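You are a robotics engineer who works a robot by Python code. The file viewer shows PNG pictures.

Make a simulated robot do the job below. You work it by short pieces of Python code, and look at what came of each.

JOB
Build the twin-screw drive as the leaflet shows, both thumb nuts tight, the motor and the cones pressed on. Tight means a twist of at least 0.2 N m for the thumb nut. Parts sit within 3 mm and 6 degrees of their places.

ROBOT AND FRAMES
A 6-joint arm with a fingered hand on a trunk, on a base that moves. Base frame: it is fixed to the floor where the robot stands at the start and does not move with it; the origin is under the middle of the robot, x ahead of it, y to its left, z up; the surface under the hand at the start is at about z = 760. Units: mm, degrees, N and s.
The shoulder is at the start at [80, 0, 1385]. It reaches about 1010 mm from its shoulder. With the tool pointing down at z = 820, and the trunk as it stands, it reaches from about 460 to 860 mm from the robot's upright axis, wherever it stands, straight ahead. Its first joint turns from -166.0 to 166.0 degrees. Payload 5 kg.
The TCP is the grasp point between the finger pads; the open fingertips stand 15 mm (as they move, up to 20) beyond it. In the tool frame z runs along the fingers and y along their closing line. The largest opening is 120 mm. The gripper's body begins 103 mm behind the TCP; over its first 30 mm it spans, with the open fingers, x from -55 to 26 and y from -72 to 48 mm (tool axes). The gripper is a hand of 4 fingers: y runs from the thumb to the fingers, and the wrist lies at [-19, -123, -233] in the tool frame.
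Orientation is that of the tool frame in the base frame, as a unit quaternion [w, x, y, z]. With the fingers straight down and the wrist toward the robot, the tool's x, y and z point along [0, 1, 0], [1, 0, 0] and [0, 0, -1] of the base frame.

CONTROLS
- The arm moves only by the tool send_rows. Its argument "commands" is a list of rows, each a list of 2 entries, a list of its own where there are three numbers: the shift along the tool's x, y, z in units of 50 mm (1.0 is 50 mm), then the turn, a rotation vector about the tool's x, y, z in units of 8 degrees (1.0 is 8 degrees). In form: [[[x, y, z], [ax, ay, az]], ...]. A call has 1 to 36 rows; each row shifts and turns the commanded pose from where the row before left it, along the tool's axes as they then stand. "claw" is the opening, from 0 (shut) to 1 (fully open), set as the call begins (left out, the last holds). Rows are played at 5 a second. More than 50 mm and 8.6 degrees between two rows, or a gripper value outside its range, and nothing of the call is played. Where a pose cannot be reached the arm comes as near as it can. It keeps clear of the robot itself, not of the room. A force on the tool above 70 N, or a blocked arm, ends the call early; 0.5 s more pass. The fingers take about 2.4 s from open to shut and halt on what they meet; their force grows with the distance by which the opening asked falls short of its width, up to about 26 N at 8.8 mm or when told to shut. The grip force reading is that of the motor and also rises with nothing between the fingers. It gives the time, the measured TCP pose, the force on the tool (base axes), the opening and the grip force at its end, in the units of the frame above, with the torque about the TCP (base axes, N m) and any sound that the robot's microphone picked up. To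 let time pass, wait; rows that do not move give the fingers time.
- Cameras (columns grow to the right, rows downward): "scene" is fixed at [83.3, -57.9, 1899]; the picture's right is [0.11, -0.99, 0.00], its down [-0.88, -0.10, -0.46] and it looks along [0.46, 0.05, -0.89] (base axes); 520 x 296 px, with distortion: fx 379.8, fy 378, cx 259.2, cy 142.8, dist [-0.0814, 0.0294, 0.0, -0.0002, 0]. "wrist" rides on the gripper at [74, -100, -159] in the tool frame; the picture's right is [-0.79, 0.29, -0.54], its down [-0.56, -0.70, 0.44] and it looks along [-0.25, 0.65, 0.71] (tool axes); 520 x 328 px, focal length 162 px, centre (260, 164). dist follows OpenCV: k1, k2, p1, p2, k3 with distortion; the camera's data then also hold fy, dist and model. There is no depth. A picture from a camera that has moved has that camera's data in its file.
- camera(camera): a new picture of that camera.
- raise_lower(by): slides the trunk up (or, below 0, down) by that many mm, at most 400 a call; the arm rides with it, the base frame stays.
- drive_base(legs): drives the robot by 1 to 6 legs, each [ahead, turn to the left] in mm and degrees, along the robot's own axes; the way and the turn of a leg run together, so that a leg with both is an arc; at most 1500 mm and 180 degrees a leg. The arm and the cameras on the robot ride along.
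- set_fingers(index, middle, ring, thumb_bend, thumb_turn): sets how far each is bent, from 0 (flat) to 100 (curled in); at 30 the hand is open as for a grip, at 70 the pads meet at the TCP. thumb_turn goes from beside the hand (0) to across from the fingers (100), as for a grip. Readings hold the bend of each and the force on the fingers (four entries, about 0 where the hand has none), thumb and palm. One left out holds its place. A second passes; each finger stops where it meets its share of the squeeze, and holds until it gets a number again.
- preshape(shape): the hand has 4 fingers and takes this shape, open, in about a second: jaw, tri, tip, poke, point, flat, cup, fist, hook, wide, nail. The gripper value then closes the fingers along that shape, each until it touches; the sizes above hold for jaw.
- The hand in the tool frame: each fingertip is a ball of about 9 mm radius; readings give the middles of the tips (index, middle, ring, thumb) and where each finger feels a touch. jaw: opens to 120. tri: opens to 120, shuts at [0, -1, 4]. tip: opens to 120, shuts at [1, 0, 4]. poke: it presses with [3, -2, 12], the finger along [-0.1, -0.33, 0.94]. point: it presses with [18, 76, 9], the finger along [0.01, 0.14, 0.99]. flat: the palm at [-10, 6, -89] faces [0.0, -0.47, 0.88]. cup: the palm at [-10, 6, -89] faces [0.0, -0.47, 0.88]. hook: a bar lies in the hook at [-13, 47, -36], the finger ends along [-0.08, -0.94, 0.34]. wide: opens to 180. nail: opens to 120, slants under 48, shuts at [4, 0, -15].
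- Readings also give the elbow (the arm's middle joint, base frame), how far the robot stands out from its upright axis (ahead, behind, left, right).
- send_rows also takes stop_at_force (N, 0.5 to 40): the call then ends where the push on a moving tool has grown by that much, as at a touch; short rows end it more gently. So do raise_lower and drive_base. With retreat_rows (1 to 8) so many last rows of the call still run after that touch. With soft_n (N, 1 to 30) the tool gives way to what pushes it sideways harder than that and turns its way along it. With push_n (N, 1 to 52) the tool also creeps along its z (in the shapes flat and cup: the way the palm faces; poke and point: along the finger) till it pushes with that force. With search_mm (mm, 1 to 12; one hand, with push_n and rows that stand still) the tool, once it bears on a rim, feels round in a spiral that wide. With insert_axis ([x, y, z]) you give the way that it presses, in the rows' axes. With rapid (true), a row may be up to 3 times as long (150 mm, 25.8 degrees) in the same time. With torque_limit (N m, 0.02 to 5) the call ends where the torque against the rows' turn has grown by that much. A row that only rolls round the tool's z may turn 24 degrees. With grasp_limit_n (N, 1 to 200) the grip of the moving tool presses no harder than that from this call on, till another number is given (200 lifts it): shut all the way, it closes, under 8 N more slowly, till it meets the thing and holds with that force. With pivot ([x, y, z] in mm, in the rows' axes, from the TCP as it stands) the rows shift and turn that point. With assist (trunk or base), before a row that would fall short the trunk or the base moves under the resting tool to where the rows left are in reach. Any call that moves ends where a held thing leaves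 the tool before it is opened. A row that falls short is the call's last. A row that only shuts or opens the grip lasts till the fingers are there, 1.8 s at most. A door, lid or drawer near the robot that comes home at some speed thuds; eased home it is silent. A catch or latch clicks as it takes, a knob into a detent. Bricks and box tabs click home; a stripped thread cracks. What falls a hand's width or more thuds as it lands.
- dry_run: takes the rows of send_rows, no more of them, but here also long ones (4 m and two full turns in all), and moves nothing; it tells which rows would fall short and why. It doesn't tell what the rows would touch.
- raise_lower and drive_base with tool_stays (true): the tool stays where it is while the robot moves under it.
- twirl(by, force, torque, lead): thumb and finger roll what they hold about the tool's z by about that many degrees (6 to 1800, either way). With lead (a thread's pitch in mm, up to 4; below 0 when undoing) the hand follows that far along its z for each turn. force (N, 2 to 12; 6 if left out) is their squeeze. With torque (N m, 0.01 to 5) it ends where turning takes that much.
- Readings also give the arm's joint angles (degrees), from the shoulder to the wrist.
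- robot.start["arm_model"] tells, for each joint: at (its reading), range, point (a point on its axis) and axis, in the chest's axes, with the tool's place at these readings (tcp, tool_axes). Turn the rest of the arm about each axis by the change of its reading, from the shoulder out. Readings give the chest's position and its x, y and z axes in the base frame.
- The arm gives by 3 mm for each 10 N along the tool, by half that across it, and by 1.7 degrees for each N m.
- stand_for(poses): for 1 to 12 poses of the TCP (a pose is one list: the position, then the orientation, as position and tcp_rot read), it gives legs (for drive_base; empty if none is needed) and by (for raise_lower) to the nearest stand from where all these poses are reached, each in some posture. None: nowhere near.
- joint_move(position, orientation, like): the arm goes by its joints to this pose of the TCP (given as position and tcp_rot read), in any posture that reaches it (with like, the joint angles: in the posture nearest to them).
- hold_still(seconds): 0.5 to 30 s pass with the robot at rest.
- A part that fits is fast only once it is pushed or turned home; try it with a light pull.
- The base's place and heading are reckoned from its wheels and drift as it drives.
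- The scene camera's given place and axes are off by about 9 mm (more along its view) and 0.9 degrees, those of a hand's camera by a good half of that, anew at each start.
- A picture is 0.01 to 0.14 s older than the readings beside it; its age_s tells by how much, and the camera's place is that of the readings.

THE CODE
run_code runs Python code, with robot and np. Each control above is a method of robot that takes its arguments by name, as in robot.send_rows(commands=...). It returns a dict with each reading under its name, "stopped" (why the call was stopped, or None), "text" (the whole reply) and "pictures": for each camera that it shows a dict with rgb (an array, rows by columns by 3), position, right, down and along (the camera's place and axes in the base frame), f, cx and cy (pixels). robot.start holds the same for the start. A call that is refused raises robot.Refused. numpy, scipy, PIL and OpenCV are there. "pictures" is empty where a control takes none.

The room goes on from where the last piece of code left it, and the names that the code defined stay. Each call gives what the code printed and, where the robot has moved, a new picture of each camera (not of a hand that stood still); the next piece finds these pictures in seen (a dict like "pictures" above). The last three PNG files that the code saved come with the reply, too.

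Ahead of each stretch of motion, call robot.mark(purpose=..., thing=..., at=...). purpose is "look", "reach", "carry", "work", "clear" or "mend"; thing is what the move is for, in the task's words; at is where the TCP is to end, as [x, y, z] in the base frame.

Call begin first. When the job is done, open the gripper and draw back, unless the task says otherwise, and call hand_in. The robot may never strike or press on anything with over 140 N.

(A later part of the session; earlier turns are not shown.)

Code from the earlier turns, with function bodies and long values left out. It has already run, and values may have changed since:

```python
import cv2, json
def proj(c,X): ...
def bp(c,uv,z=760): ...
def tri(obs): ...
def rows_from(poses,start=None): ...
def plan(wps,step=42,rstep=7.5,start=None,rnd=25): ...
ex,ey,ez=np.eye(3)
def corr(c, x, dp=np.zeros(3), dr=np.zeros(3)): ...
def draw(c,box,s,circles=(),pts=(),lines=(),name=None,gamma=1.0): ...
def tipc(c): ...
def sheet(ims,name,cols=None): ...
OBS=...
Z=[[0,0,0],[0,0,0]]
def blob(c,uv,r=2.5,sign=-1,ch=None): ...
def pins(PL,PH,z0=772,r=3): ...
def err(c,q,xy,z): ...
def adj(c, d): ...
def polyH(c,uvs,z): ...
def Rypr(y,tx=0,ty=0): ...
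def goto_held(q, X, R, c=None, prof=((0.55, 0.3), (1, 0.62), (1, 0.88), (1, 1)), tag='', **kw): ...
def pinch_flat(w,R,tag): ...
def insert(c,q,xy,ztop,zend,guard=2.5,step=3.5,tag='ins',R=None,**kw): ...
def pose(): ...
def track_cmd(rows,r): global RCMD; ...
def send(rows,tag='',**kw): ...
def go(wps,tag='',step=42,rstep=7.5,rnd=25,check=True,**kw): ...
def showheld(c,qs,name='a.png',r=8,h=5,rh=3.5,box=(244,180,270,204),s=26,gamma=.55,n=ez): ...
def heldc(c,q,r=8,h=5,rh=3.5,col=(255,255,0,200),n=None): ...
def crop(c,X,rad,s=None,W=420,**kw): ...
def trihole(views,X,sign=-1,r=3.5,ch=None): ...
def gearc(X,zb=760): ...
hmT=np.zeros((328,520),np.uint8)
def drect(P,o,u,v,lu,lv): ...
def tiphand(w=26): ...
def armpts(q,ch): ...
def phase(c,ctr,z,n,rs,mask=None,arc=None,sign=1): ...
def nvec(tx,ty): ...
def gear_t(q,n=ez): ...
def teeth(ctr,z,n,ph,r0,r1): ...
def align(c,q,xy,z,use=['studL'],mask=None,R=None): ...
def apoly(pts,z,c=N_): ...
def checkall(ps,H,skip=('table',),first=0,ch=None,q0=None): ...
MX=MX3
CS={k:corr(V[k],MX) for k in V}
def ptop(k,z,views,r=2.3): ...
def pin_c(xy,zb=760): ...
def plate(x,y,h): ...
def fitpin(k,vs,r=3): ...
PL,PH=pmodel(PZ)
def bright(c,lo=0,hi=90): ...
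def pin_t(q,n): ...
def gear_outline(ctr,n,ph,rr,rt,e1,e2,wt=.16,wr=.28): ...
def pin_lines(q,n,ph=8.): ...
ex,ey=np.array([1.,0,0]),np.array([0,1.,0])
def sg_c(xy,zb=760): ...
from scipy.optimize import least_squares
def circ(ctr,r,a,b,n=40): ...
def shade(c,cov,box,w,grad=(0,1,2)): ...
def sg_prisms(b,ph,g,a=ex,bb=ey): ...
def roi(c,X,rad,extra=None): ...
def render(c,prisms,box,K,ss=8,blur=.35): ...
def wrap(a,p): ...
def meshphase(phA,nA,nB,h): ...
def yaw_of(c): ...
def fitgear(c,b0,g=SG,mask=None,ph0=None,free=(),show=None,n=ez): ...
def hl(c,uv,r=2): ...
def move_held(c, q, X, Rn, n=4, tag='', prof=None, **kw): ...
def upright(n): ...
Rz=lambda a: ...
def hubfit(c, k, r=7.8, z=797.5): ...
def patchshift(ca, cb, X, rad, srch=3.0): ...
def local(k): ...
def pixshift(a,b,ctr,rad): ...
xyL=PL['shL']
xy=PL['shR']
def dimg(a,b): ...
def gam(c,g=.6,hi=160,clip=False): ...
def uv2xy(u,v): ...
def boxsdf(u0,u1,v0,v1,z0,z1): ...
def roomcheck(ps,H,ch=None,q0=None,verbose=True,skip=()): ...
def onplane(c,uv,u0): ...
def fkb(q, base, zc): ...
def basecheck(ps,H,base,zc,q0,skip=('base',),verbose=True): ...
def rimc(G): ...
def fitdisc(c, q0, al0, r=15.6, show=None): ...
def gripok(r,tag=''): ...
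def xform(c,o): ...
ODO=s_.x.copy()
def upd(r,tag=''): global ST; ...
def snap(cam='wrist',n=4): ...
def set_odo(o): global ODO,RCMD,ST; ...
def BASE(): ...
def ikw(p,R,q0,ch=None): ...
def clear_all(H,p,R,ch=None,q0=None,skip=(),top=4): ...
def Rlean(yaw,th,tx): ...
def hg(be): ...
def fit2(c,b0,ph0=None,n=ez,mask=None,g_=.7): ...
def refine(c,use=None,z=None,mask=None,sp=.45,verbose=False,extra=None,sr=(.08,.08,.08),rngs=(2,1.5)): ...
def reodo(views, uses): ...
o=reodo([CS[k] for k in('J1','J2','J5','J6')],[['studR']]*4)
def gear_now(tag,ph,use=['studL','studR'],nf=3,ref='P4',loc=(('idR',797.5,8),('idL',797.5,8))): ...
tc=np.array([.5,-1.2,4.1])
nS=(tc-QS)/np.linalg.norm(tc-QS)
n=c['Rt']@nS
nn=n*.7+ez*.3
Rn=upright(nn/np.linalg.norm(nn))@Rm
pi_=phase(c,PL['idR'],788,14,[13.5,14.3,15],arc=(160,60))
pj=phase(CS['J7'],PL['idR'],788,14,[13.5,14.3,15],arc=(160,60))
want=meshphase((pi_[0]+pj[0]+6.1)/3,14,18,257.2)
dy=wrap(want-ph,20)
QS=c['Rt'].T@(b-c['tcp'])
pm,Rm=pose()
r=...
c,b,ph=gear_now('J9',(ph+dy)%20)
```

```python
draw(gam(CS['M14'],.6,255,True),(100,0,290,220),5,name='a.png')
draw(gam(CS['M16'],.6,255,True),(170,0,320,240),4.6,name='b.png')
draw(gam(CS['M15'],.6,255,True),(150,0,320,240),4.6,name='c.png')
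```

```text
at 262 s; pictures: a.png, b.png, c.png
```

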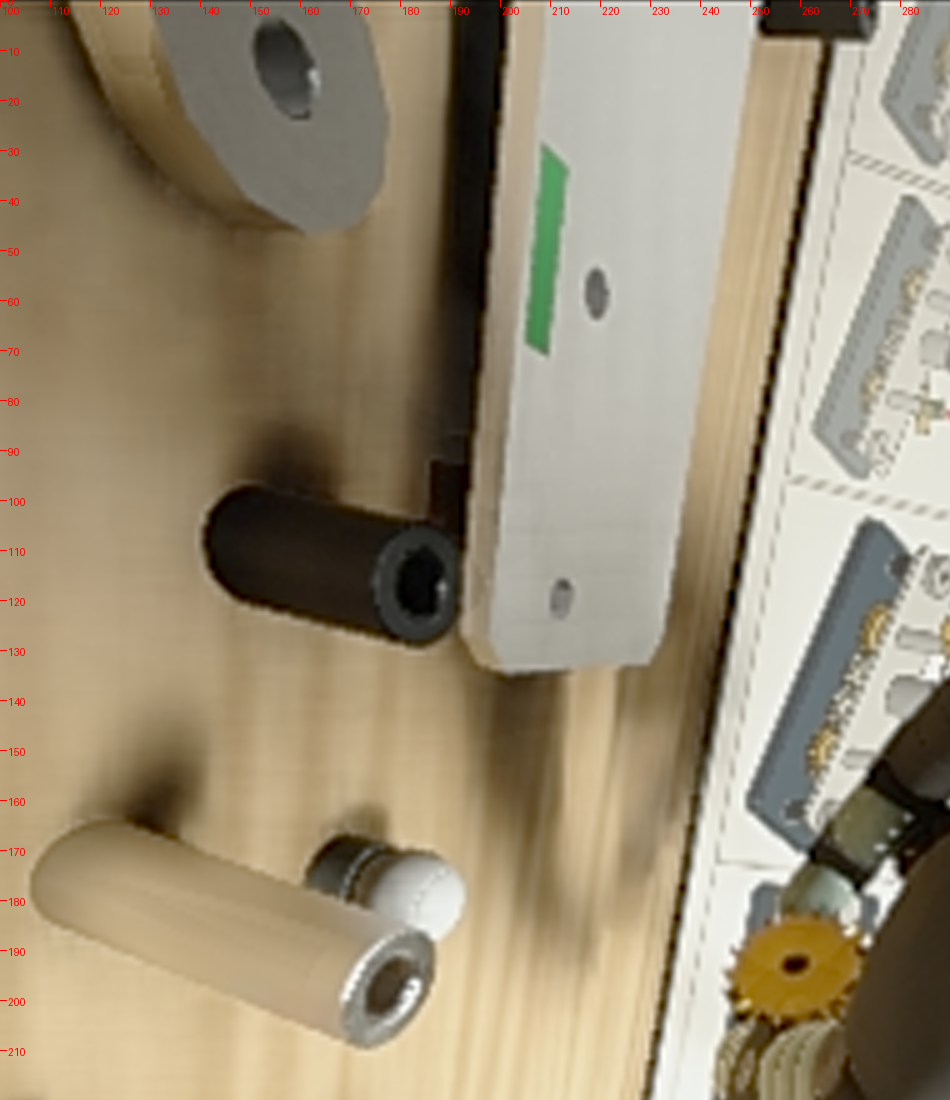

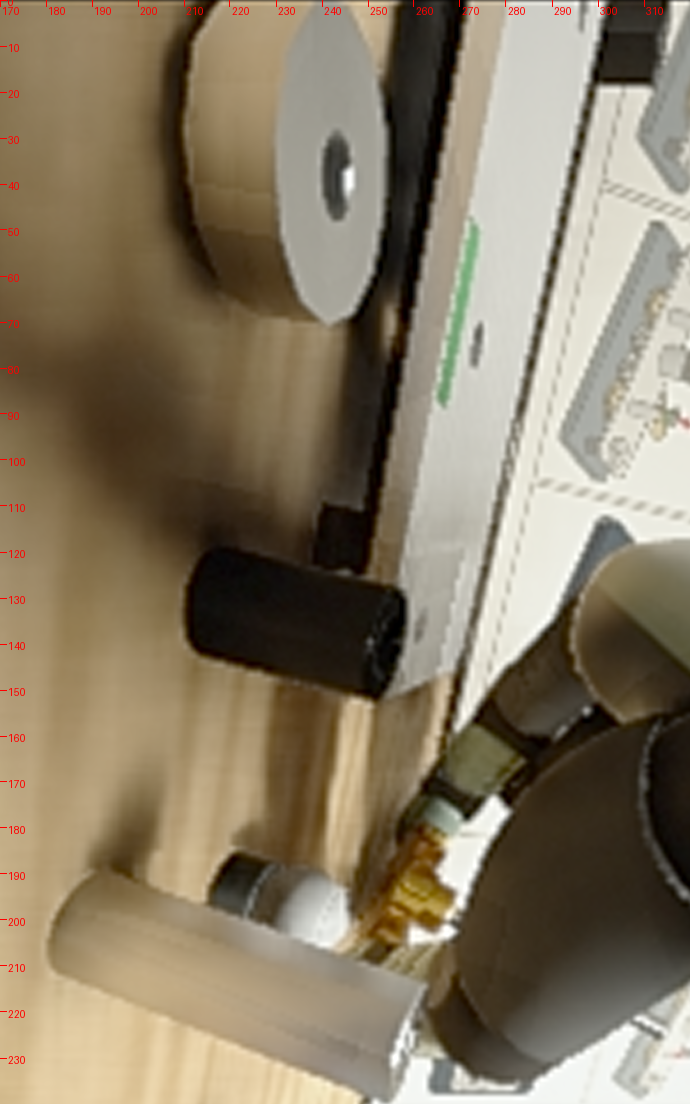

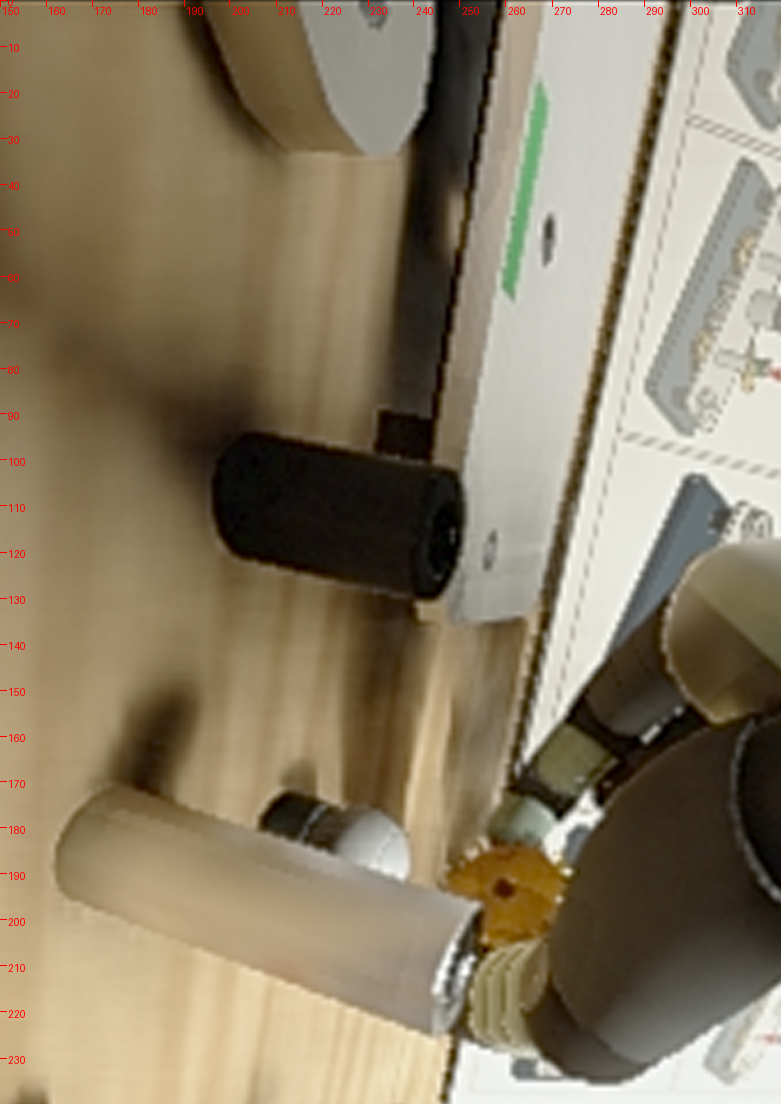

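```python
O_old=np.array([-2.65496421,6.78514213,0.09926834]); a_=ODO[2]-O_old[2]; t_=np.r_[ODO[:2]-(Rz(a_)@[*O_old[:2],0])[:2],a_]
for k in ('M13','M14','M15','M16','M17','J1','J2','J3','J4','J5','J6'):
    if not CS[k].get('fixed'): CS[k]=xform(CS[k],t_); CS[k]['fixed']=True; CS[k].pop('raw',None)
A,B,C=CS['M14'],CS['M15'],CS['M16']
print('spacer top',tri([(A,(183.5,117)),(B,(245,116.3)),(C,(253.8,139.8)),(CS['J1'],(209.7,148.2))]))
print('sleeve top',tri([(A,(177.5,197.3)),(B,(249.5,210.5)),(C,(258,226)),(CS['J1'],(189.5,148.6))]))
print('nut top',tri([(A,(157.3,13.7)),(C,(243.3,38)),(CS['J1'],(217.3,135.7))]))
print('plate R shaft hole',tri([(A,(219.3,58.7)),(B,(269.3,51.5)),(C,(273.5,75)),(CS['J1'],(236.5,150.2))]))
print('plate R stud hole',tri([(A,(212.2,119.5)),(B,(256.5,119.5)),(C,(261,136.5)),(CS['J1'],(225.8,164))]))
def cyl(x,y,r,z0,z1,rh=None): return [([x,y,z0],r),([x,y,z1],r)]+([([x,y,z1],rh)] if rh else [])
cs=cyl(610,241.7,7,760,784,3.8)+cyl(580.4,209.7,7,760,800,3.7)+cyl(613.4,288.5,14,760,770,3)+[([662,274,776],3.5),([649.7,229.7,776],3.5)]
draw(gam(A,.6,255,True),(100,0,290,220),5,circles=cs,name='a.png'); draw(gam(C,.6,255,True),(170,0,320,240),4.6,circles=cs,name='b.png')
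```

```text
spacer top (array([610.93797865, 241.71810085, 783.27495937]), [array([-0.43, -0.66]), array([ 0.91, -0.34]), array([-0.17,  0.57]), array([-0.09,  0.14])])
sleeve top (array([581.37713592, 209.7951519 , 800.6683092 ]), [array([-0.37, -0.94]), array([ 0.59, -0.29]), array([0.58, 0.49]), array([-0.3 ,  0.18])])
nut top (array([615.12473893, 288.75029852, 771.64584161]), [array([ 0.12, -1.15]), array([0.03, 0.73]), array([-0.08,  0.07])])
plate R shaft hole (array([663.06467284, 274.29432928, 775.92387721]), [array([-0.3 , -0.52]), array([ 0.41, -0.17]), array([0.02, 0.33]), array([-0.04,  0.11])])
plate R stud hole (array([650.76670888, 229.62953966, 776.0763243 ]), [array([-0.28, -0.16]), array([ 0.47, -0.06]), array([ 0.43, -0.41]), array([-0.28,  0.25])])
at 262 s; pictures: a.png, b.png
```

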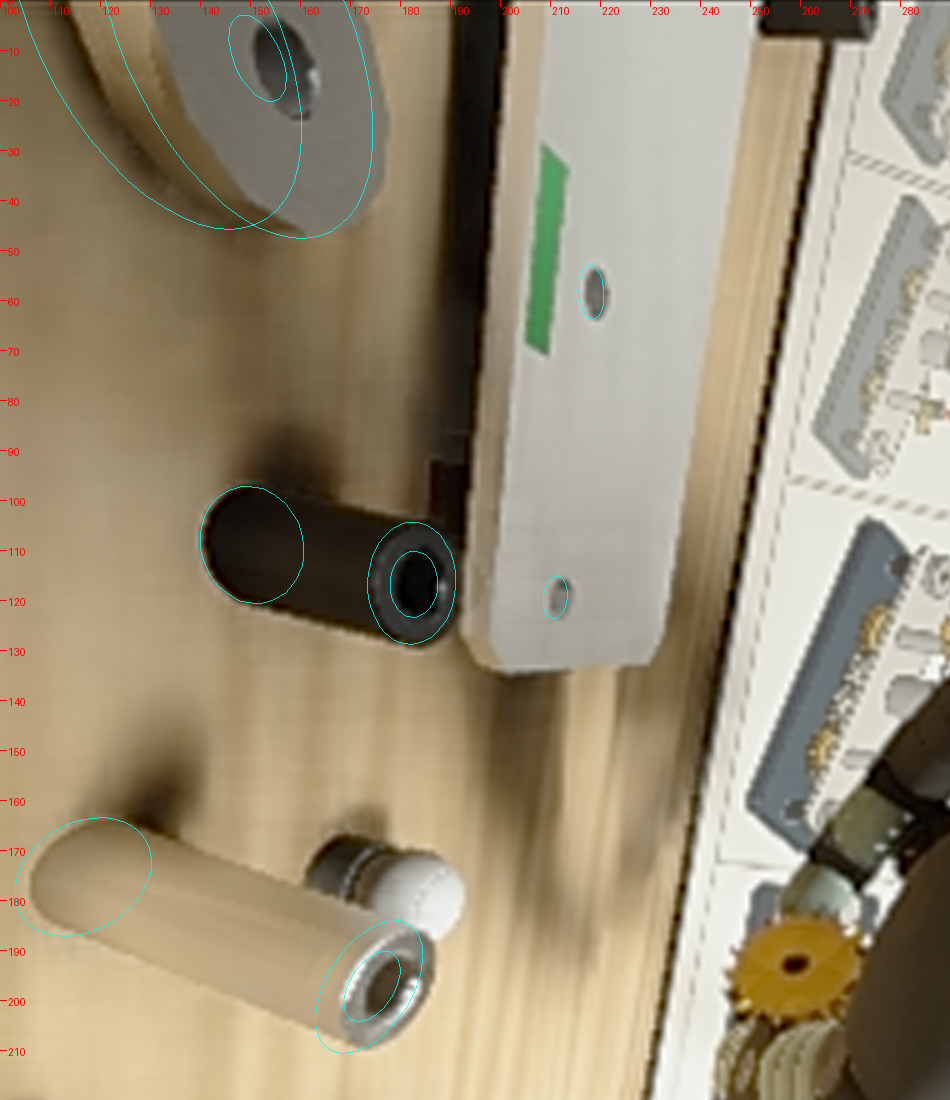

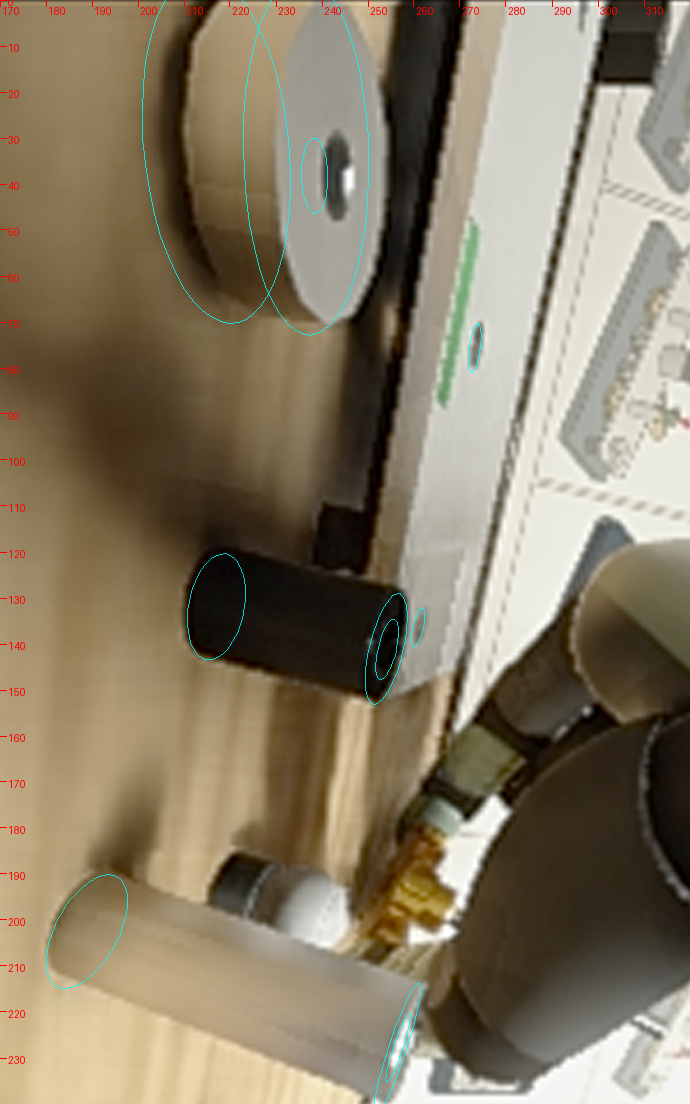

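```python
xyR=PL['shR']; OBS['sh2']=(xyR[0],xyR[1],3,874); OBS['g2']=(xyR[0],xyR[1],20,789); OBS['shR']=(xyR[0],xyR[1],7,796); OBS['sh1']=(xyL[0],xyL[1],3,874)
OBS['sp2']=(610.9,241.7,7,783.5); OBS['sl1']=(581.3,209.8,7,801); OBS['nut1']=(614.8,288.7,13,772); OBS['sp1']=(759.3,335.9,7,783.5)
OBS['top']=([p_+[.8,0] for p_ in OBS['top'][0]],776)
def scan(X,yaws,leans,w,skip,q0=None,best_=6,H=None):
    H=tiphand(w) if H is None else H; out=[]
    for yaw in yaws:
        for ty in leans:
            R=Rypr(yaw,0,ty); p=np.array(X,float)-R@[1,-.6,4.2]
            cl,q,e=clear_all(H,p,R,q0=[0,20,0,90,np.clip((yaw-30)*.5,-40,40),-85,30-yaw] if q0 is None else q0,skip=skip,top=2)
            out.append((cl[0][0] if e<1 else -99,yaw,ty,cl,q.round().tolist()))
    for o in sorted(out,reverse=True)[:best_]: print(o[1:])
print('pick sp2'); scan([610.9,241.7,778],range(-60,131,10),(0,),22,('table','sp2'))
print('place R'); scan([*PL['studR'],793.5],range(-60,61,10),(0,),22,('table','studR'))
print('pick sp1'); scan([759.3,335.9,778],range(-30,131,15),(0,-20,20),22,('table','sp1'),best_=10)
print('place L'); scan([*PL['studL'],793.5],range(-45,151,15),(0,-20,20),22,('table','studL'),best_=14)
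```

```text
pick sp2
(100, 0, [(7.6, 'top'), (7.8, 'dome')], [22.0, 32.0, 0.0, 68.0, 38.0, -100.0, -84.0])
(90, 0, [(6.9, 'dome'), (8.1, 'nut1')], [22.0, 29.0, 0.0, 74.0, 37.0, -96.0, -75.0])
(80, 0, [(5.7, 'sl1'), (7.5, 'dome')], [22.0, 26.0, 0.0, 80.0, 35.0, -92.0, -66.0])
(110, 0, [(4.1, 'top'), (10.2, 'dome')], [21.0, 36.0, 0.0, 62.0, 37.0, -103.0, -94.0])
(-60, 0, [(1.5, 'top'), (12.7, 'nut1')], [-3.0, 26.0, 0.0, 79.0, -38.0, -104.0, 83.0])
(120, 0, [(0.7, 'top'), (13.6, 'nut1')], [20.0, 40.0, 0.0, 55.0, 36.0, -106.0, -103.0])
place R
(20, 0, [(8.9, 'plate'), (9.8, 'g2')], [5.0, -2.0, 0.0, 120.0, -3.0, -81.0, 5.0])
(10, 0, [(8.9, 'plate'), (12.8, 'g2')], [1.0, -2.0, 0.0, 120.0, -11.0, -83.0, 17.0])
(0, 0, [(8.9, 'plate'), (15.8, 'g2')], [-2.0, -1.0, 0.0, 119.0, -19.0, -86.0, 28.0])
(-10, 0, [(8.9, 'plate'), (18.8, 'g2')], [-5.0, 1.0, 0.0, 117.0, -25.0, -90.0, 39.0])
(-20, 0, [(8.9, 'plate'), (20.8, 'g2')], [-7.0, 3.0, 0.0, 115.0, -31.0, -95.0, 49.0])
(-30, 0, [(8.9, 'plate'), (17.4, 'g2')], [-9.0, 5.0, 0.0, 112.0, -35.0, -100.0, 58.0])
pick sp1
(75, -20, [(26.7, 'top'), (30.2, 'leaf1')], [12.0, 40.0, 0.0, 54.0, 24.0, -60.0, -70.0])
(60, -20, [(20.9, 'top'), (26.9, 'leaf1')], [9.0, 37.0, 0.0, 59.0, 11.0, -56.0, -48.0])
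(90, -20, [(20.5, 'top'), (25.6, 'leaf1')], [15.0, 45.0, 0.0, 44.0, 34.0, -64.0, -89.0])
(45, -20, [(15.7, 'top'), (23.1, 'leaf1')], [6.0, 37.0, 0.0, 59.0, -3.0, -55.0, -26.0])
(105, -20, [(15.5, 'top'), (21.4, 'leaf1')], [16.0, 57.0, 0.0, 21.0, 42.0, -65.0, -112.0])
(60, 0, [(14.3, 'leaf1'), (25.1, 'top')], [15.0, 51.0, 0.0, 34.0, 29.0, -60.0, -53.0])
(30, -20, [(11.7, 'top'), (19.8, 'leaf1')], [3.0, 39.0, 0.0, 56.0, -17.0, -57.0, -4.0])
(45, 0, [(11.5, 'leaf1'), (19.2, 'top')], [13.0, 44.0, 0.0, 47.0, 19.0, -59.0, -32.0])
(30, 0, [(11.5, 'leaf1'), (14.3, 'top')], [10.0, 41.0, 0.0, 54.0, 7.0, -58.0, -11.0])
(15, 0, [(10.8, 'top'), (14.2, 'leaf1')], [7.0, 39.0, 0.0, 56.0, -6.0, -59.0, 10.0])
place L
(150, 0, [(8.9, 'plate'), (17.4, 'g1')], [-1.0, 49.0, 0.0, 41.0, 33.0, -107.0, -114.0])
(135, 0, [(8.9, 'plate'), (12.2, 'g1')], [1.0, 42.0, 0.0, 54.0, 37.0, -104.0, -99.0])
(15, -20, [(8.6, 'plate'), (11.5, 'g1')], [-22.0, 23.0, 0.0, 86.0, -35.0, -87.0, 25.0])
(0, -20, [(8.6, 'plate'), (16.7, 'g1')], [-23.0, 28.0, 0.0, 78.0, -40.0, -94.0, 39.0])
(-15, -20, [(8.6, 'plate'), (16.5, 'sh1')], [-23.0, 33.0, 0.0, 68.0, -42.0, -100.0, 53.0])
(-30, -20, [(8.6, 'plate'), (13.1, 'sh1')], [-22.0, 40.0, 0.0, 57.0, -41.0, -106.0, 67.0])
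(120, 0, [(7.2, 'g1'), (8.9, 'plate')], [2.0, 36.0, 0.0, 65.0, 38.0, -100.0, -85.0])
(15, 20, [(7.2, 'sh1'), (9.3, 'plate')], [-5.0, 11.0, 0.0, 100.0, 3.0, -70.0, 27.0])
(-45, -20, [(6.9, 'sh1'), (8.6, 'plate')], [-21.0, 47.0, 0.0, 43.0, -37.0, -110.0, 83.0])
(30, -20, [(6.6, 'g1'), (8.6, 'plate')], [-19.0, 19.0, 0.0, 92.0, -28.0, -80.0, 10.0])
(30, 0, [(6.1, 'g1'), (8.9, 'plate')], [-10.0, 16.0, 0.0, 97.0, -6.0, -77.0, 10.0])
(135, -20, [(4.1, 'sh1'), (8.6, 'plate')], [3.0, 28.0, 0.0, 77.0, 41.0, -97.0, -106.0])
(15, 0, [(3.6, 'sh1'), (8.9, 'plate')], [-14.0, 17.0, 0.0, 96.0, -17.0, -80.0, 27.0])
(105, 0, [(2.9, 'g1'), (3.4, 'sh1')], [2.0, 31.0, 0.0, 74.0, 36.0, -94.0, -71.0])
at 262 s; pictures: none, as the robot has not moved
```

```python
robot.mark(purpose='clear',thing='shaft gear',at=[496,290,895])
r=send([Z],'open',claw=22/120)
p0,R0=pose(); R=Rypr(92,0,0); sp2=np.array([610.9,241.7]); PT5=np.array([1.,-.6,4.2]); t=sp2-R[:2,:2]@PT5[:2]
wps=[(p0+[0,0,40],R0),([545,270,897],Rypr(90,-1,0)),([*t,870],R),([*(t-[1,0]),820],R)]
ps=plan(wps,rnd=14); checkall(ps,tiphand(22))
robot.mark(purpose='reach',thing='spacer',at=[611,242,782])
r=go(wps,'to sp2',rnd=14)
def view(tag,use=['studL','studR'],n=3,ref=True):
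    c=corr(snap(n=n),MX)
    if ref: c=refine(c,use=use,mask=hmT,sp=np.array([1.,1.,.5]),sr=(.08,.08,.4),rngs=(2.5,2,1.5))
    CS[tag]=c; return c
c=view('K1')
sheet([crop(gam(c,.7,230),[*sp2,780],36,W=520,circles=cyl(*sp2,7,760,783.3,4)+tipc(c)),crop(gam(c,.8,230),[500,300,800],70,W=520,circles=[(np.r_[xyR,873],3),(np.r_[xyL,873],3),(np.r_[xyR,788.5],19.4),(np.r_[xyL,788.5],19.4)])],'a.png')
```

```text
t 263.1 p [496.42 289.53 855.7 ] ypr [88.4 -3.9  1. ] F [-0.5, -0.4, -0.4] M [-0.02, 0.0, 0.01] w 24.4 gf 0.1 stop None
ik 0.0 j6 111 n 7 sh2:6 sh2:15 sh2:42 sl1:70 sl1:55 sl1:31 sl1:21
t 264.9 p [610.11 241.22 820.5 ] ypr [91.9 -0.2 -0. ] F [-0.4, -0.8, -0.3] M [0.01, 0.0, 0.0] w 24.4 gf 0.1 stop None
refine [-0.37  0.41  0.91 -0.03  0.08  0.  ] 216 med px 0.15
at 265 s; pictures: scene, wrist, a.png
```

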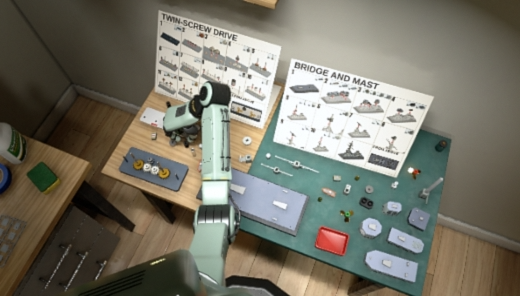

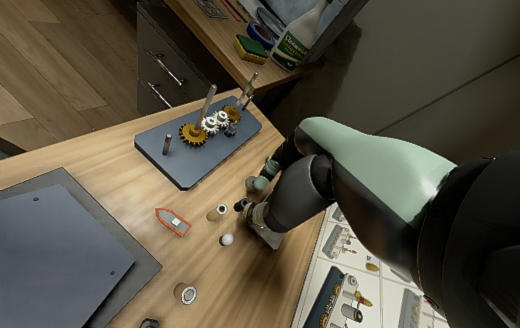

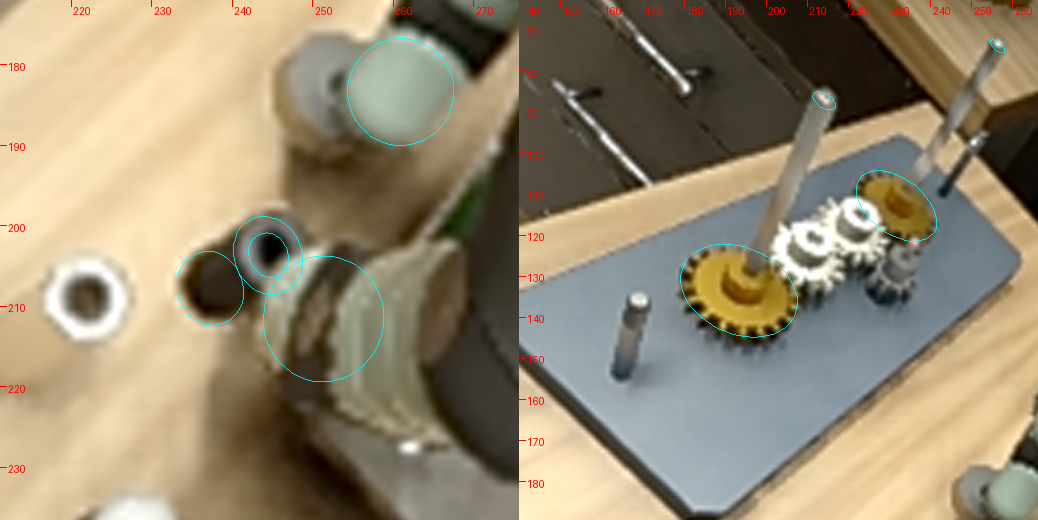

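```python
u=blob(c,(244.7,202.9),r=2.6,sign=-1); X=bp(c,u,783.3); print(u,X); sp2=(X[:2]*2+sp2)/3
r=goto_held(PT5,[*(sp2-[.6,0]),777.5],R,c,stop_at_force=4)
c=view('K2'); print(c['Rt'].T@(np.r_[sp2,777.5]-c['tcp']),r.get('touch'))
crop(gam(c,.6,200),[*sp2,780],25,W=600,circles=cyl(*sp2,7,760,783.3,4)+tipc(c),name='a.png')
```

```text
[244.98105209 202.75199846] [610.96460145 243.25173762 783.3       ]
t 267.0 p [610.67 244.22 780.5 ] ypr [92.1  0.3 -0.1] F [0.2, 0.1, -0.7] M [0.01, -0.02, 0.0] w 24.4 gf 0.0 stop None
refine [ 0.58  0.11  0.83 -0.05  0.09 -0.05] 217 med px 0.13
[ 1.59867915 -2.07005423  2.98976006] None
at 267 s; pictures: scene, wrist, a.png
```

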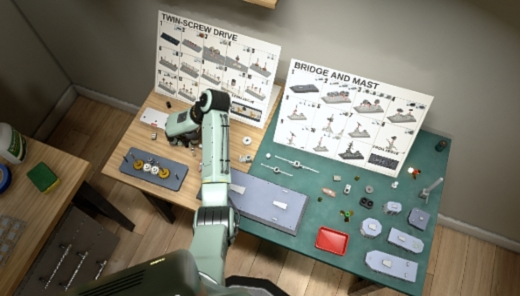

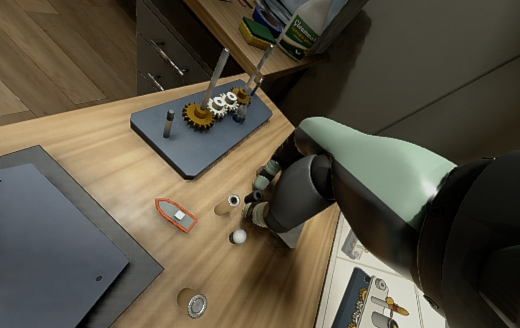

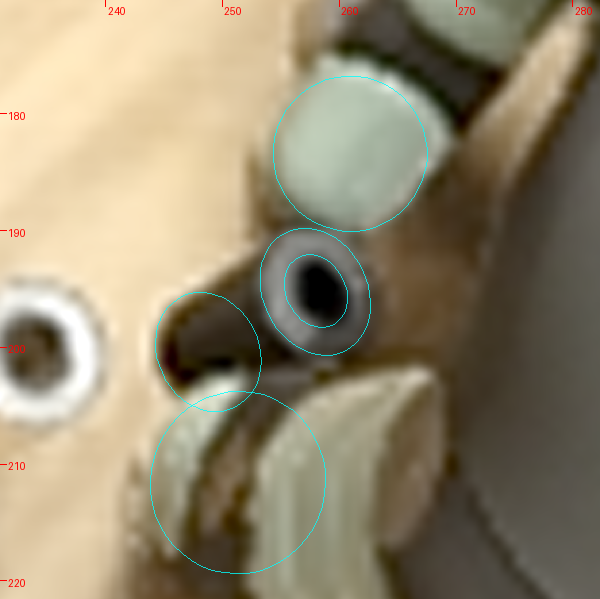

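```python
r=send([[[0,-1.1/50,0],[0,0,0]]]+[Z]*4,'grip sp2',claw=0,grasp_limit_n=10); print(r['fingertips'],r.get('touch'),r['finger forces'])
c=view('K3')
def ringfit(c,X,r_out,r_in,n=ez,sign=-1):
    u=blob(c,proj(c,X),r=r_in*.8,sign=sign); return bp(c,u,X[2])
Xt=ringfit(c,np.r_[sp2,783.3],7,4); qT=c['Rt'].T@(Xt-c['tcp']); print(Xt,qT,c['tcp'],CS['K2']['tcp'])
crop(gam(c,.6,200),[*sp2,780],25,W=600,circles=cyl(*Xt[:2],7,760,783.3,4)+tipc(c),name='a.png')
```

```text
t 268.4 p [612.7  241.85 780.8 ] ypr [92.1  0.3 -0.1] F [0.6, 0.1, 0.3] M [0.01, 0.0, -0.01] w 12.5 gf 9.6 stop None
[[1.8, 14.7, 3.0], [-11.2, -4.0, -61.2], [-33.6, -8.2, -70.5], [-1.4, -12.6, 3.2]] [[1.8, 8.9, 3.8], None, None, [0.4, -5.5, 3.3]] [8.2, 0.0, 0.1, 0.1, 8.3, 0.0]
refine [-0.13  0.39  0.02 -0.09  0.04 -0.  ] 216 med px 0.11
[611.99088141 245.61705673 783.3       ] [ 0.48595431  2.36807745 -2.7142194 ] [612.56203962 243.25527773 780.59709897] [612.46781504 244.87471129 780.47901033]
at 268 s; pictures: scene, wrist, a.png
```

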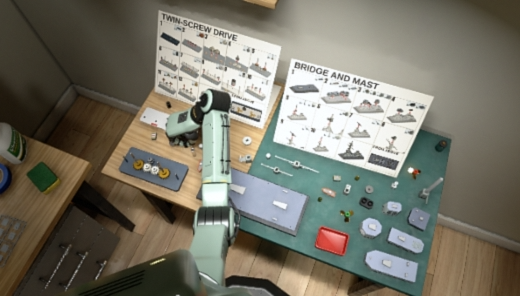

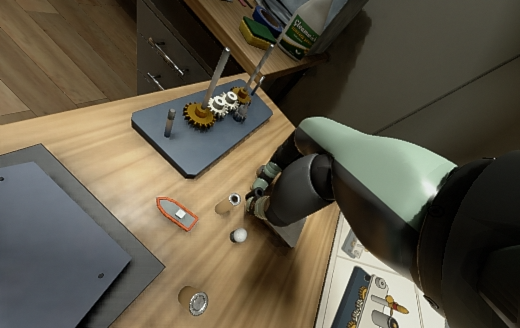

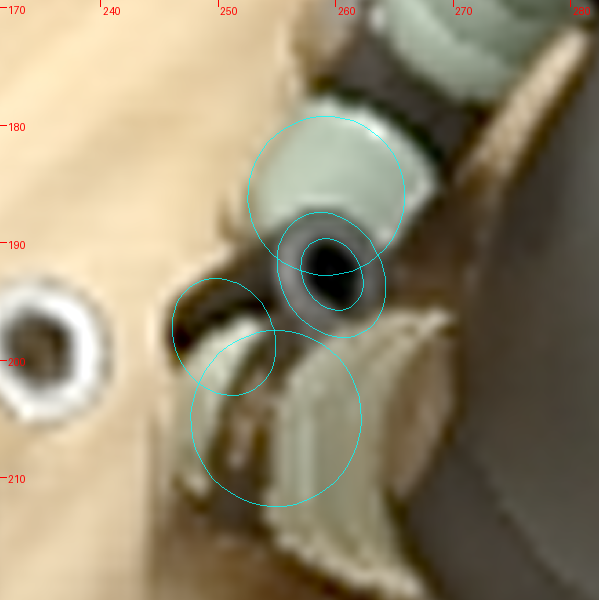

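```python
QA=np.array([.9,1.6,20.6]); xy=PL['studR']; Rg=Rypr(15,0,0); p0,R0=pose()
tgt=np.r_[xy+[-1,-1],823]-Rg@QA
wps=[(p0+[0,0,48],R0),([565,228,852],Rypr(50,0,0)),(tgt+[12,-6,8],Rypr(18,0,0)),(tgt,Rg)]
Hsp=np.r_[tiphand(14),[[.9,1.6,14,7]]]
ps=plan(wps,rnd=14); checkall(ps,Hsp,skip=('table','sp2'))
robot.mark(purpose='carry',thing='spacer',at=[float(xy[0]),float(xy[1]),796])
r=go(wps,'carry sp2',rnd=14); print(r['fingertips'],r.get('touch'),r['finger forces'])
c=view('K4',use=['studR']); bb=c['tcp']+c['Rt']@QA; print(bb[:2]-xy,bb[2])
sheet([crop(gam(c,.6,200),bb+[0,0,0],34,W=520),crop(gam(c,.6,200),bb+[0,0,0],34,W=520,circles=cyl(bb[0],bb[1],7,bb[2],bb[2]+23.3,4)+[(np.r_[xy,815],3,None,(255,255,0,200)),(np.r_[xy,775],3,None,(255,255,0,200))])],'a.png')
```

```text
ik 0.0 j6 102 n 13 sl1:17 sl1:27 sl1:24 sl1:25 sl1:26 sl1:28 sl1:32 sl1:38 studR:47 studR:35 studR:25 studR:16 studR:9
t 271.5 p [481.89 241.92 842.3 ] ypr [14.9 -0.2 -0.1] F [-0.6, 0.8, 0.0] M [-0.01, -0.01, -0.02] w 11.6 gf 9.5 stop None
[[2.1, 15.0, 5.1], [-10.7, -3.4, -68.6], [-33.7, -6.3, -78.1], [-0.8, -12.6, 3.1]] [[2.7, 8.5, 3.9], None, None, [0.7, -5.0, 2.9]] [8.5, 0.0, 0.1, 0.0, 8.5, 0.0]
refine [ 0.18  0.93  0.14 -0.03 -0.06  0.01] 118 med px 0.11
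[-2.21092717  0.4639245 ] 821.4211305579238
at 271 s; pictures: scene, wrist, a.png
```

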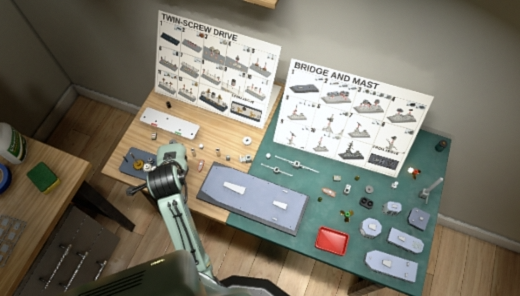

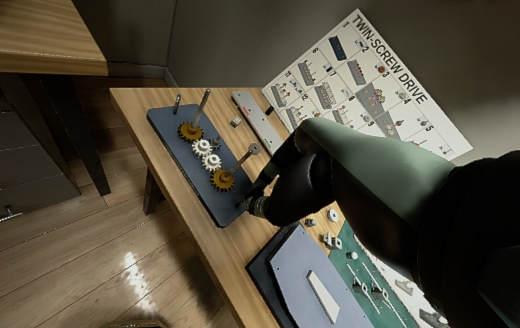

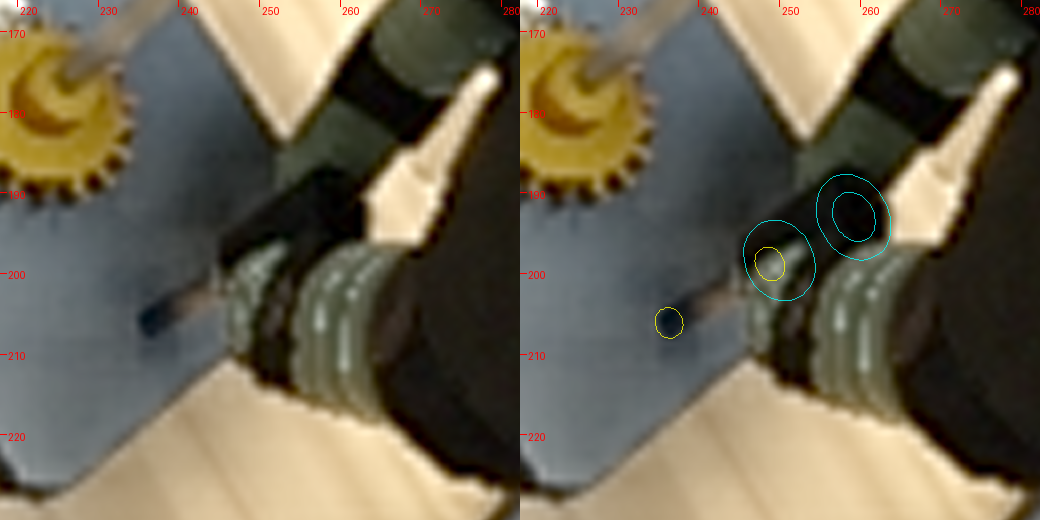

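```python
QA=np.array([1.4,1.7,20.6])
def slide(c,q,xy,ztop,zend,guard=3.,slow=6,step=5.,R=None,tag='slide',drift=(0,0)):
    d=err(c,q,xy,ztop); pm,Rm=pose(); R=Rm if R is None else R; print('offset',d.round(2))
    dl=d*[1,1,0]; z1=min(0,d[2]+2); z2=d[2]-slow; ze=d[2]+zend-ztop; n=max(1,int(np.ceil((z2-ze)/step)))
    zs=[z1*.5,z1,(z1+z2)/2,z2]+[z2+(ze-z2)*(i+1)/n for i in range(n)]
    ps=[(pm+dl+[0,0,z]+np.r_[drift,0]*max(0,(z2-z)/(z2-ze)),R) for z in zs]
    r=send(rows_from(ps),tag,stop_at_force=guard); print(r.get('touch'),r['finger forces']); return r
r=slide(c,QA,xy,815,773.5,guard=3.5,drift=(-.6,0))
c=view('K5',use=[]); bb=c['tcp']+c['Rt']@QA; print(bb[:2]-xy,bb[2])
sheet([crop(gam(c,.6,200),bb+[0,0,15],34,W=520),crop(gam(c,.6,200),bb+[0,0,15],34,W=520,circles=cyl(bb[0],bb[1],7,bb[2],bb[2]+23.3,4)+[(np.r_[xy,815],3,None,(255,255,0,200))])],'a.png')
```

```text
offset [ 2.24 -0.97 -6.42]
t 274.2 p [484.41 240.56 796.5 ] ypr [15.2  0.  -0.2] F [0.0, -1.1, 2.0] M [0.02, -0.01, -0.01] w 11.9 gf 9.9 stop None
[[1.6, 8.5, 3.4], None, None, [0.1, -4.6, 3.1]] [8.6, 0.1, 0.0, 0.1, 8.8, 0.0]
refine [ 0.    0.81  0.32  0.02 -0.01  0.09] 109 med px 0.06
[0.03130776 0.06113272] 774.98701521481
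at 274 s; pictures: scene, wrist, a.png
```

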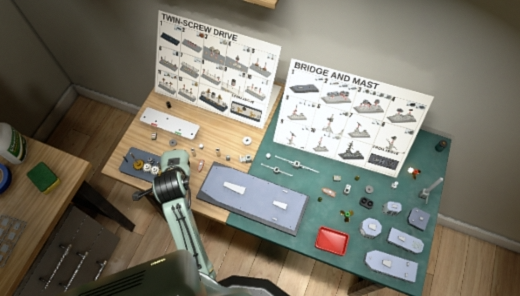

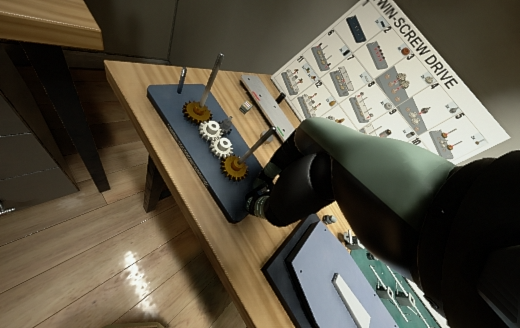

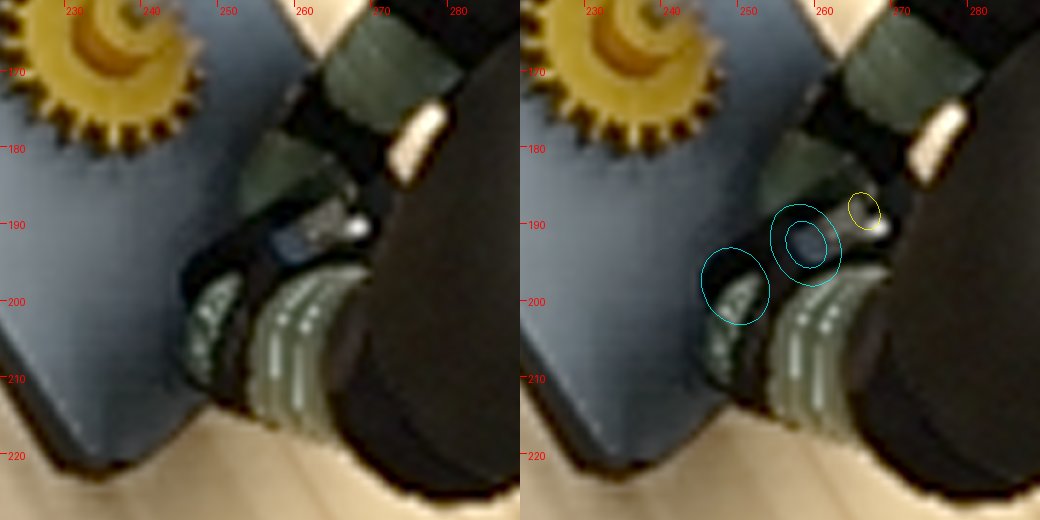

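```python
robot.mark(purpose='clear',thing='spacer',at=[485,241,845])
r=send([Z],'open',claw=23/120)
OBS['sp2']=(PL['studR'][0],PL['studR'][1],7,799)
p0,R0=pose(); R=Rypr(40,0,-20); sp1=np.array([759.3,335.9]); t=np.r_[sp1,812]-R@PT5
wps=[(p0+[0,-3,52],R0),([600,245,862],Rypr(22,0,-4)),(t+[-20,-8,30],Rypr(38,0,-18)),(t-[1,0,0],R)]
ps=plan(wps,rnd=16); checkall(ps,tiphand(23))
robot.mark(purpose='reach',thing='spacer',at=[759,336,782])
r=go(wps,'to sp1',rnd=16)
c=view('K6',use=['studL'])
sheet([crop(gam(c,.7,230),[*sp1,780],36,W=520,circles=cyl(*sp1,7,760,783.3,4)+tipc(c)),crop(gam(c,.7,230),[*sp1,780],36,W=520)],'a.png')
```

```text
t 275.7 p [484.11 240.35 795.2 ] ypr [15.2  0.  -0.2] F [0.6, -0.1, 0.2] M [0.01, 0.0, -0.04] w 24.3 gf 0.1 stop None
ik 0.0 j6 90 n 11 studR:2 studR:24 studR:32 sh2:51 sl1:52 sl1:64 top:64 top:61 sp1:49 sp1:31 sp1:20
t 278.3 p [758.76 338.5  816.1 ] ypr [ 39.8   0.4 -19.8] F [-0.7, 0.2, -0.2] M [-0.02, 0.05, 0.02] w 24.4 gf 0.0 stop None
refine [0. 0. 0. 0. 0. 0.] 0 med px 0.0
at 278 s; pictures: scene, wrist, a.png
```

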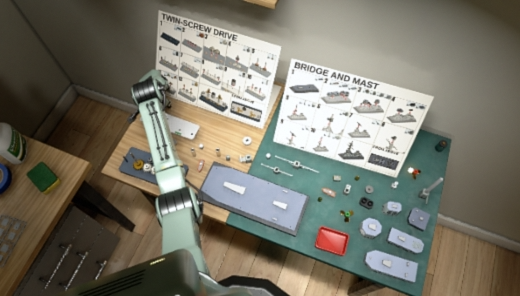

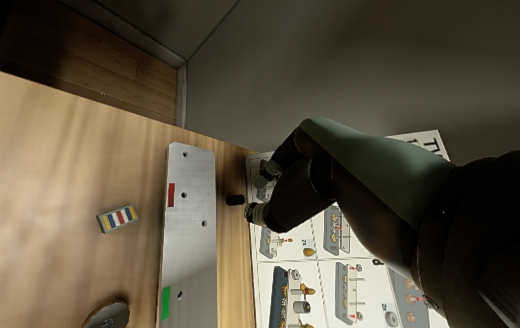

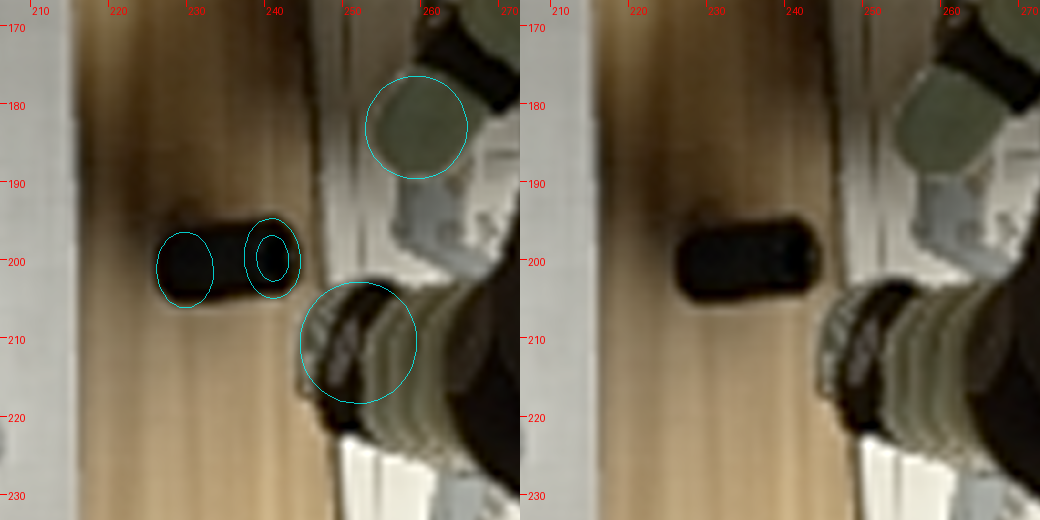

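```python
def fitcyl(c,xy0,r,z0,z1,rad=None,mask=None,n=ez):
    X0=np.r_[xy0,z0]; a=ex-n*(ex@n); a/=np.linalg.norm(a); b_=np.cross(n,a); rad=rad or r+4
    P=np.r_[circ(X0-2*n,rad,a,b_),circ(X0+n*(z1-z0+2),rad,a,b_)]; u=proj(c,P); box=np.r_[np.floor(u.min(0))-1,np.ceil(u.max(0))+1].astype(int)
    w=np.zeros((box[3]-box[1],box[2]-box[0]),np.uint8); cv2.fillConvexPoly(w,cv2.convexHull(np.round(u-box[:2]-.5).astype(np.int32)),1); w=w.astype(float)
    if mask is not None: w*=~mask[box[1]:box[3],box[0]:box[2]].astype(bool)
    f=lambda x:shade(c,render(c,[(circ(X0+[x[0],x[1],0],r,a,b_),n*(z1-z0),1,2)],box,3),box,w,grad=(0,))[0]
    s=least_squares(f,[0,0],lambda x:np.stack([(f(x+.2*e)-f(x-.2*e))/.4 for e in np.eye(2)],1),loss='soft_l1',f_scale=12,max_nfev=20)
    return np.array(xy0)+s.x
sp1=fitcyl(c,sp1,7,760,783.3); print(sp1)
r=goto_held(PT5,[*(sp1-[.6,0]),777.5],R,c,stop_at_force=4)
c=view('K7',ref=False); fm=np.zeros((328,520),bool); fm[203:,243:]=True; fm[:190,252:]=True; fm[:,259:]=True
s1=fitcyl(c,sp1,7,760,783.3,mask=fm); qs=c['Rt'].T@(np.r_[s1,777.5]-c['tcp']); print(s1,qs,r.get('touch'))
crop(gam(c,.6,200),[*sp1,780],25,W=600,circles=cyl(*s1,7,760,783.3,4)+tipc(c),name='a.png')
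```

```text
[759.45522379 336.33447449]
t 280.1 p [758.29 336.6  783.2 ] ypr [ 39.9  -0.2 -20.1] F [0.8, 0.7, 0.4] M [0.01, 0.02, 0.0] w 24.4 gf 0.0 stop None
[758.52556366 336.17799497] [ 1.3604414  -0.6205665   4.58634799] None
at 280 s; pictures: scene, wrist, a.png
```

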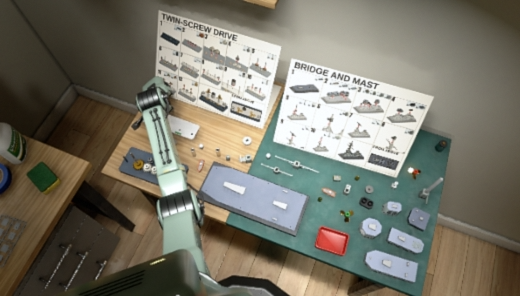

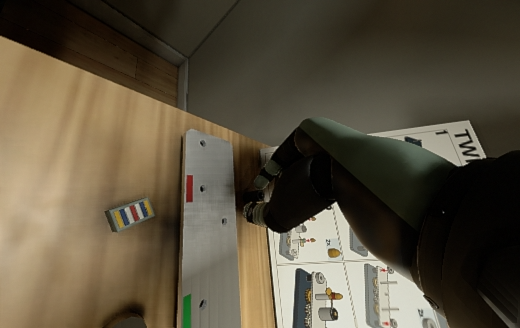

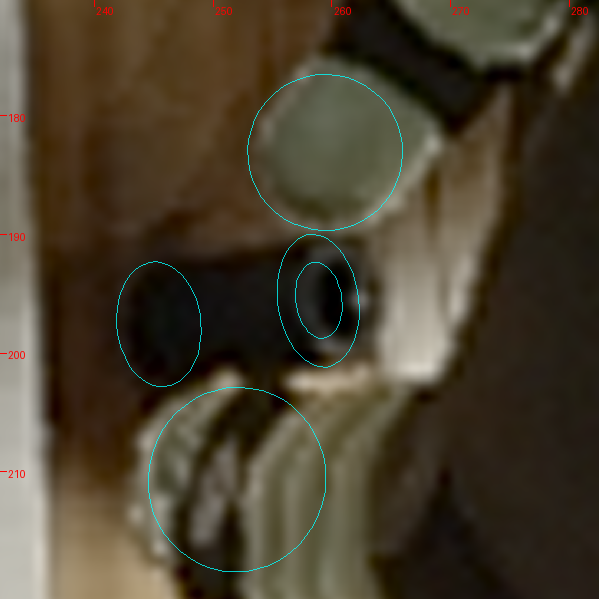

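```python
r=send([[[-.3/50,.6/50,0],[0,0,0]]]+[Z]*4,'grip sp1',claw=0,grasp_limit_n=10); print(r['fingertips'],r.get('touch'),r['finger forces'])
c=view('K8',ref=False); nA=c['Rt'].T@ez; tc=np.mean([r['touch'][0],r['touch'][3]],0); zt=(c['tcp'][2]+CS['K7']['tcp'][2])/2
QA=tc-nA*(zt+(c['Rt']@tc)[2]-760); print(nA,tc,QA,c['tcp'])
def held_cyl(c,q,n,r,h,rh): 
    b_=c['tcp']+c['Rt']@q; N=c['Rt']@n; return [(b_,r,N),(b_+h*N,r,N),(b_+h*N,rh,N)]
crop(gam(c,.6,200),[*sp1,780],25,W=600,circles=held_cyl(c,QA,nA,7,23.3,4)+tipc(c),name='a.png')
```

```text
t 282.3 p [758.98 337.31 783.  ] ypr [ 39.9  -0.2 -20.1] F [0.3, -0.4, -0.3] M [-0.01, 0.02, 0.0] w 9.6 gf 9.6 stop None
[[2.8, 13.0, 4.2], [-11.0, -3.4, -68.0], [-32.9, -5.8, -76.8], [-0.3, -11.2, 2.5]] [[2.2, 7.2, 3.8], None, None, [1.4, -5.2, 2.5]] [7.0, 0.0, 0.1, 0.1, 6.9, 0.0]
[-0.34255172  0.00536864 -0.93949445] [1.8  1.   3.15] [ 8.20210449  0.89966305 20.70863812] [759.3527263  337.29405747 782.24263652]
at 282 s; pictures: scene, wrist, a.png
```

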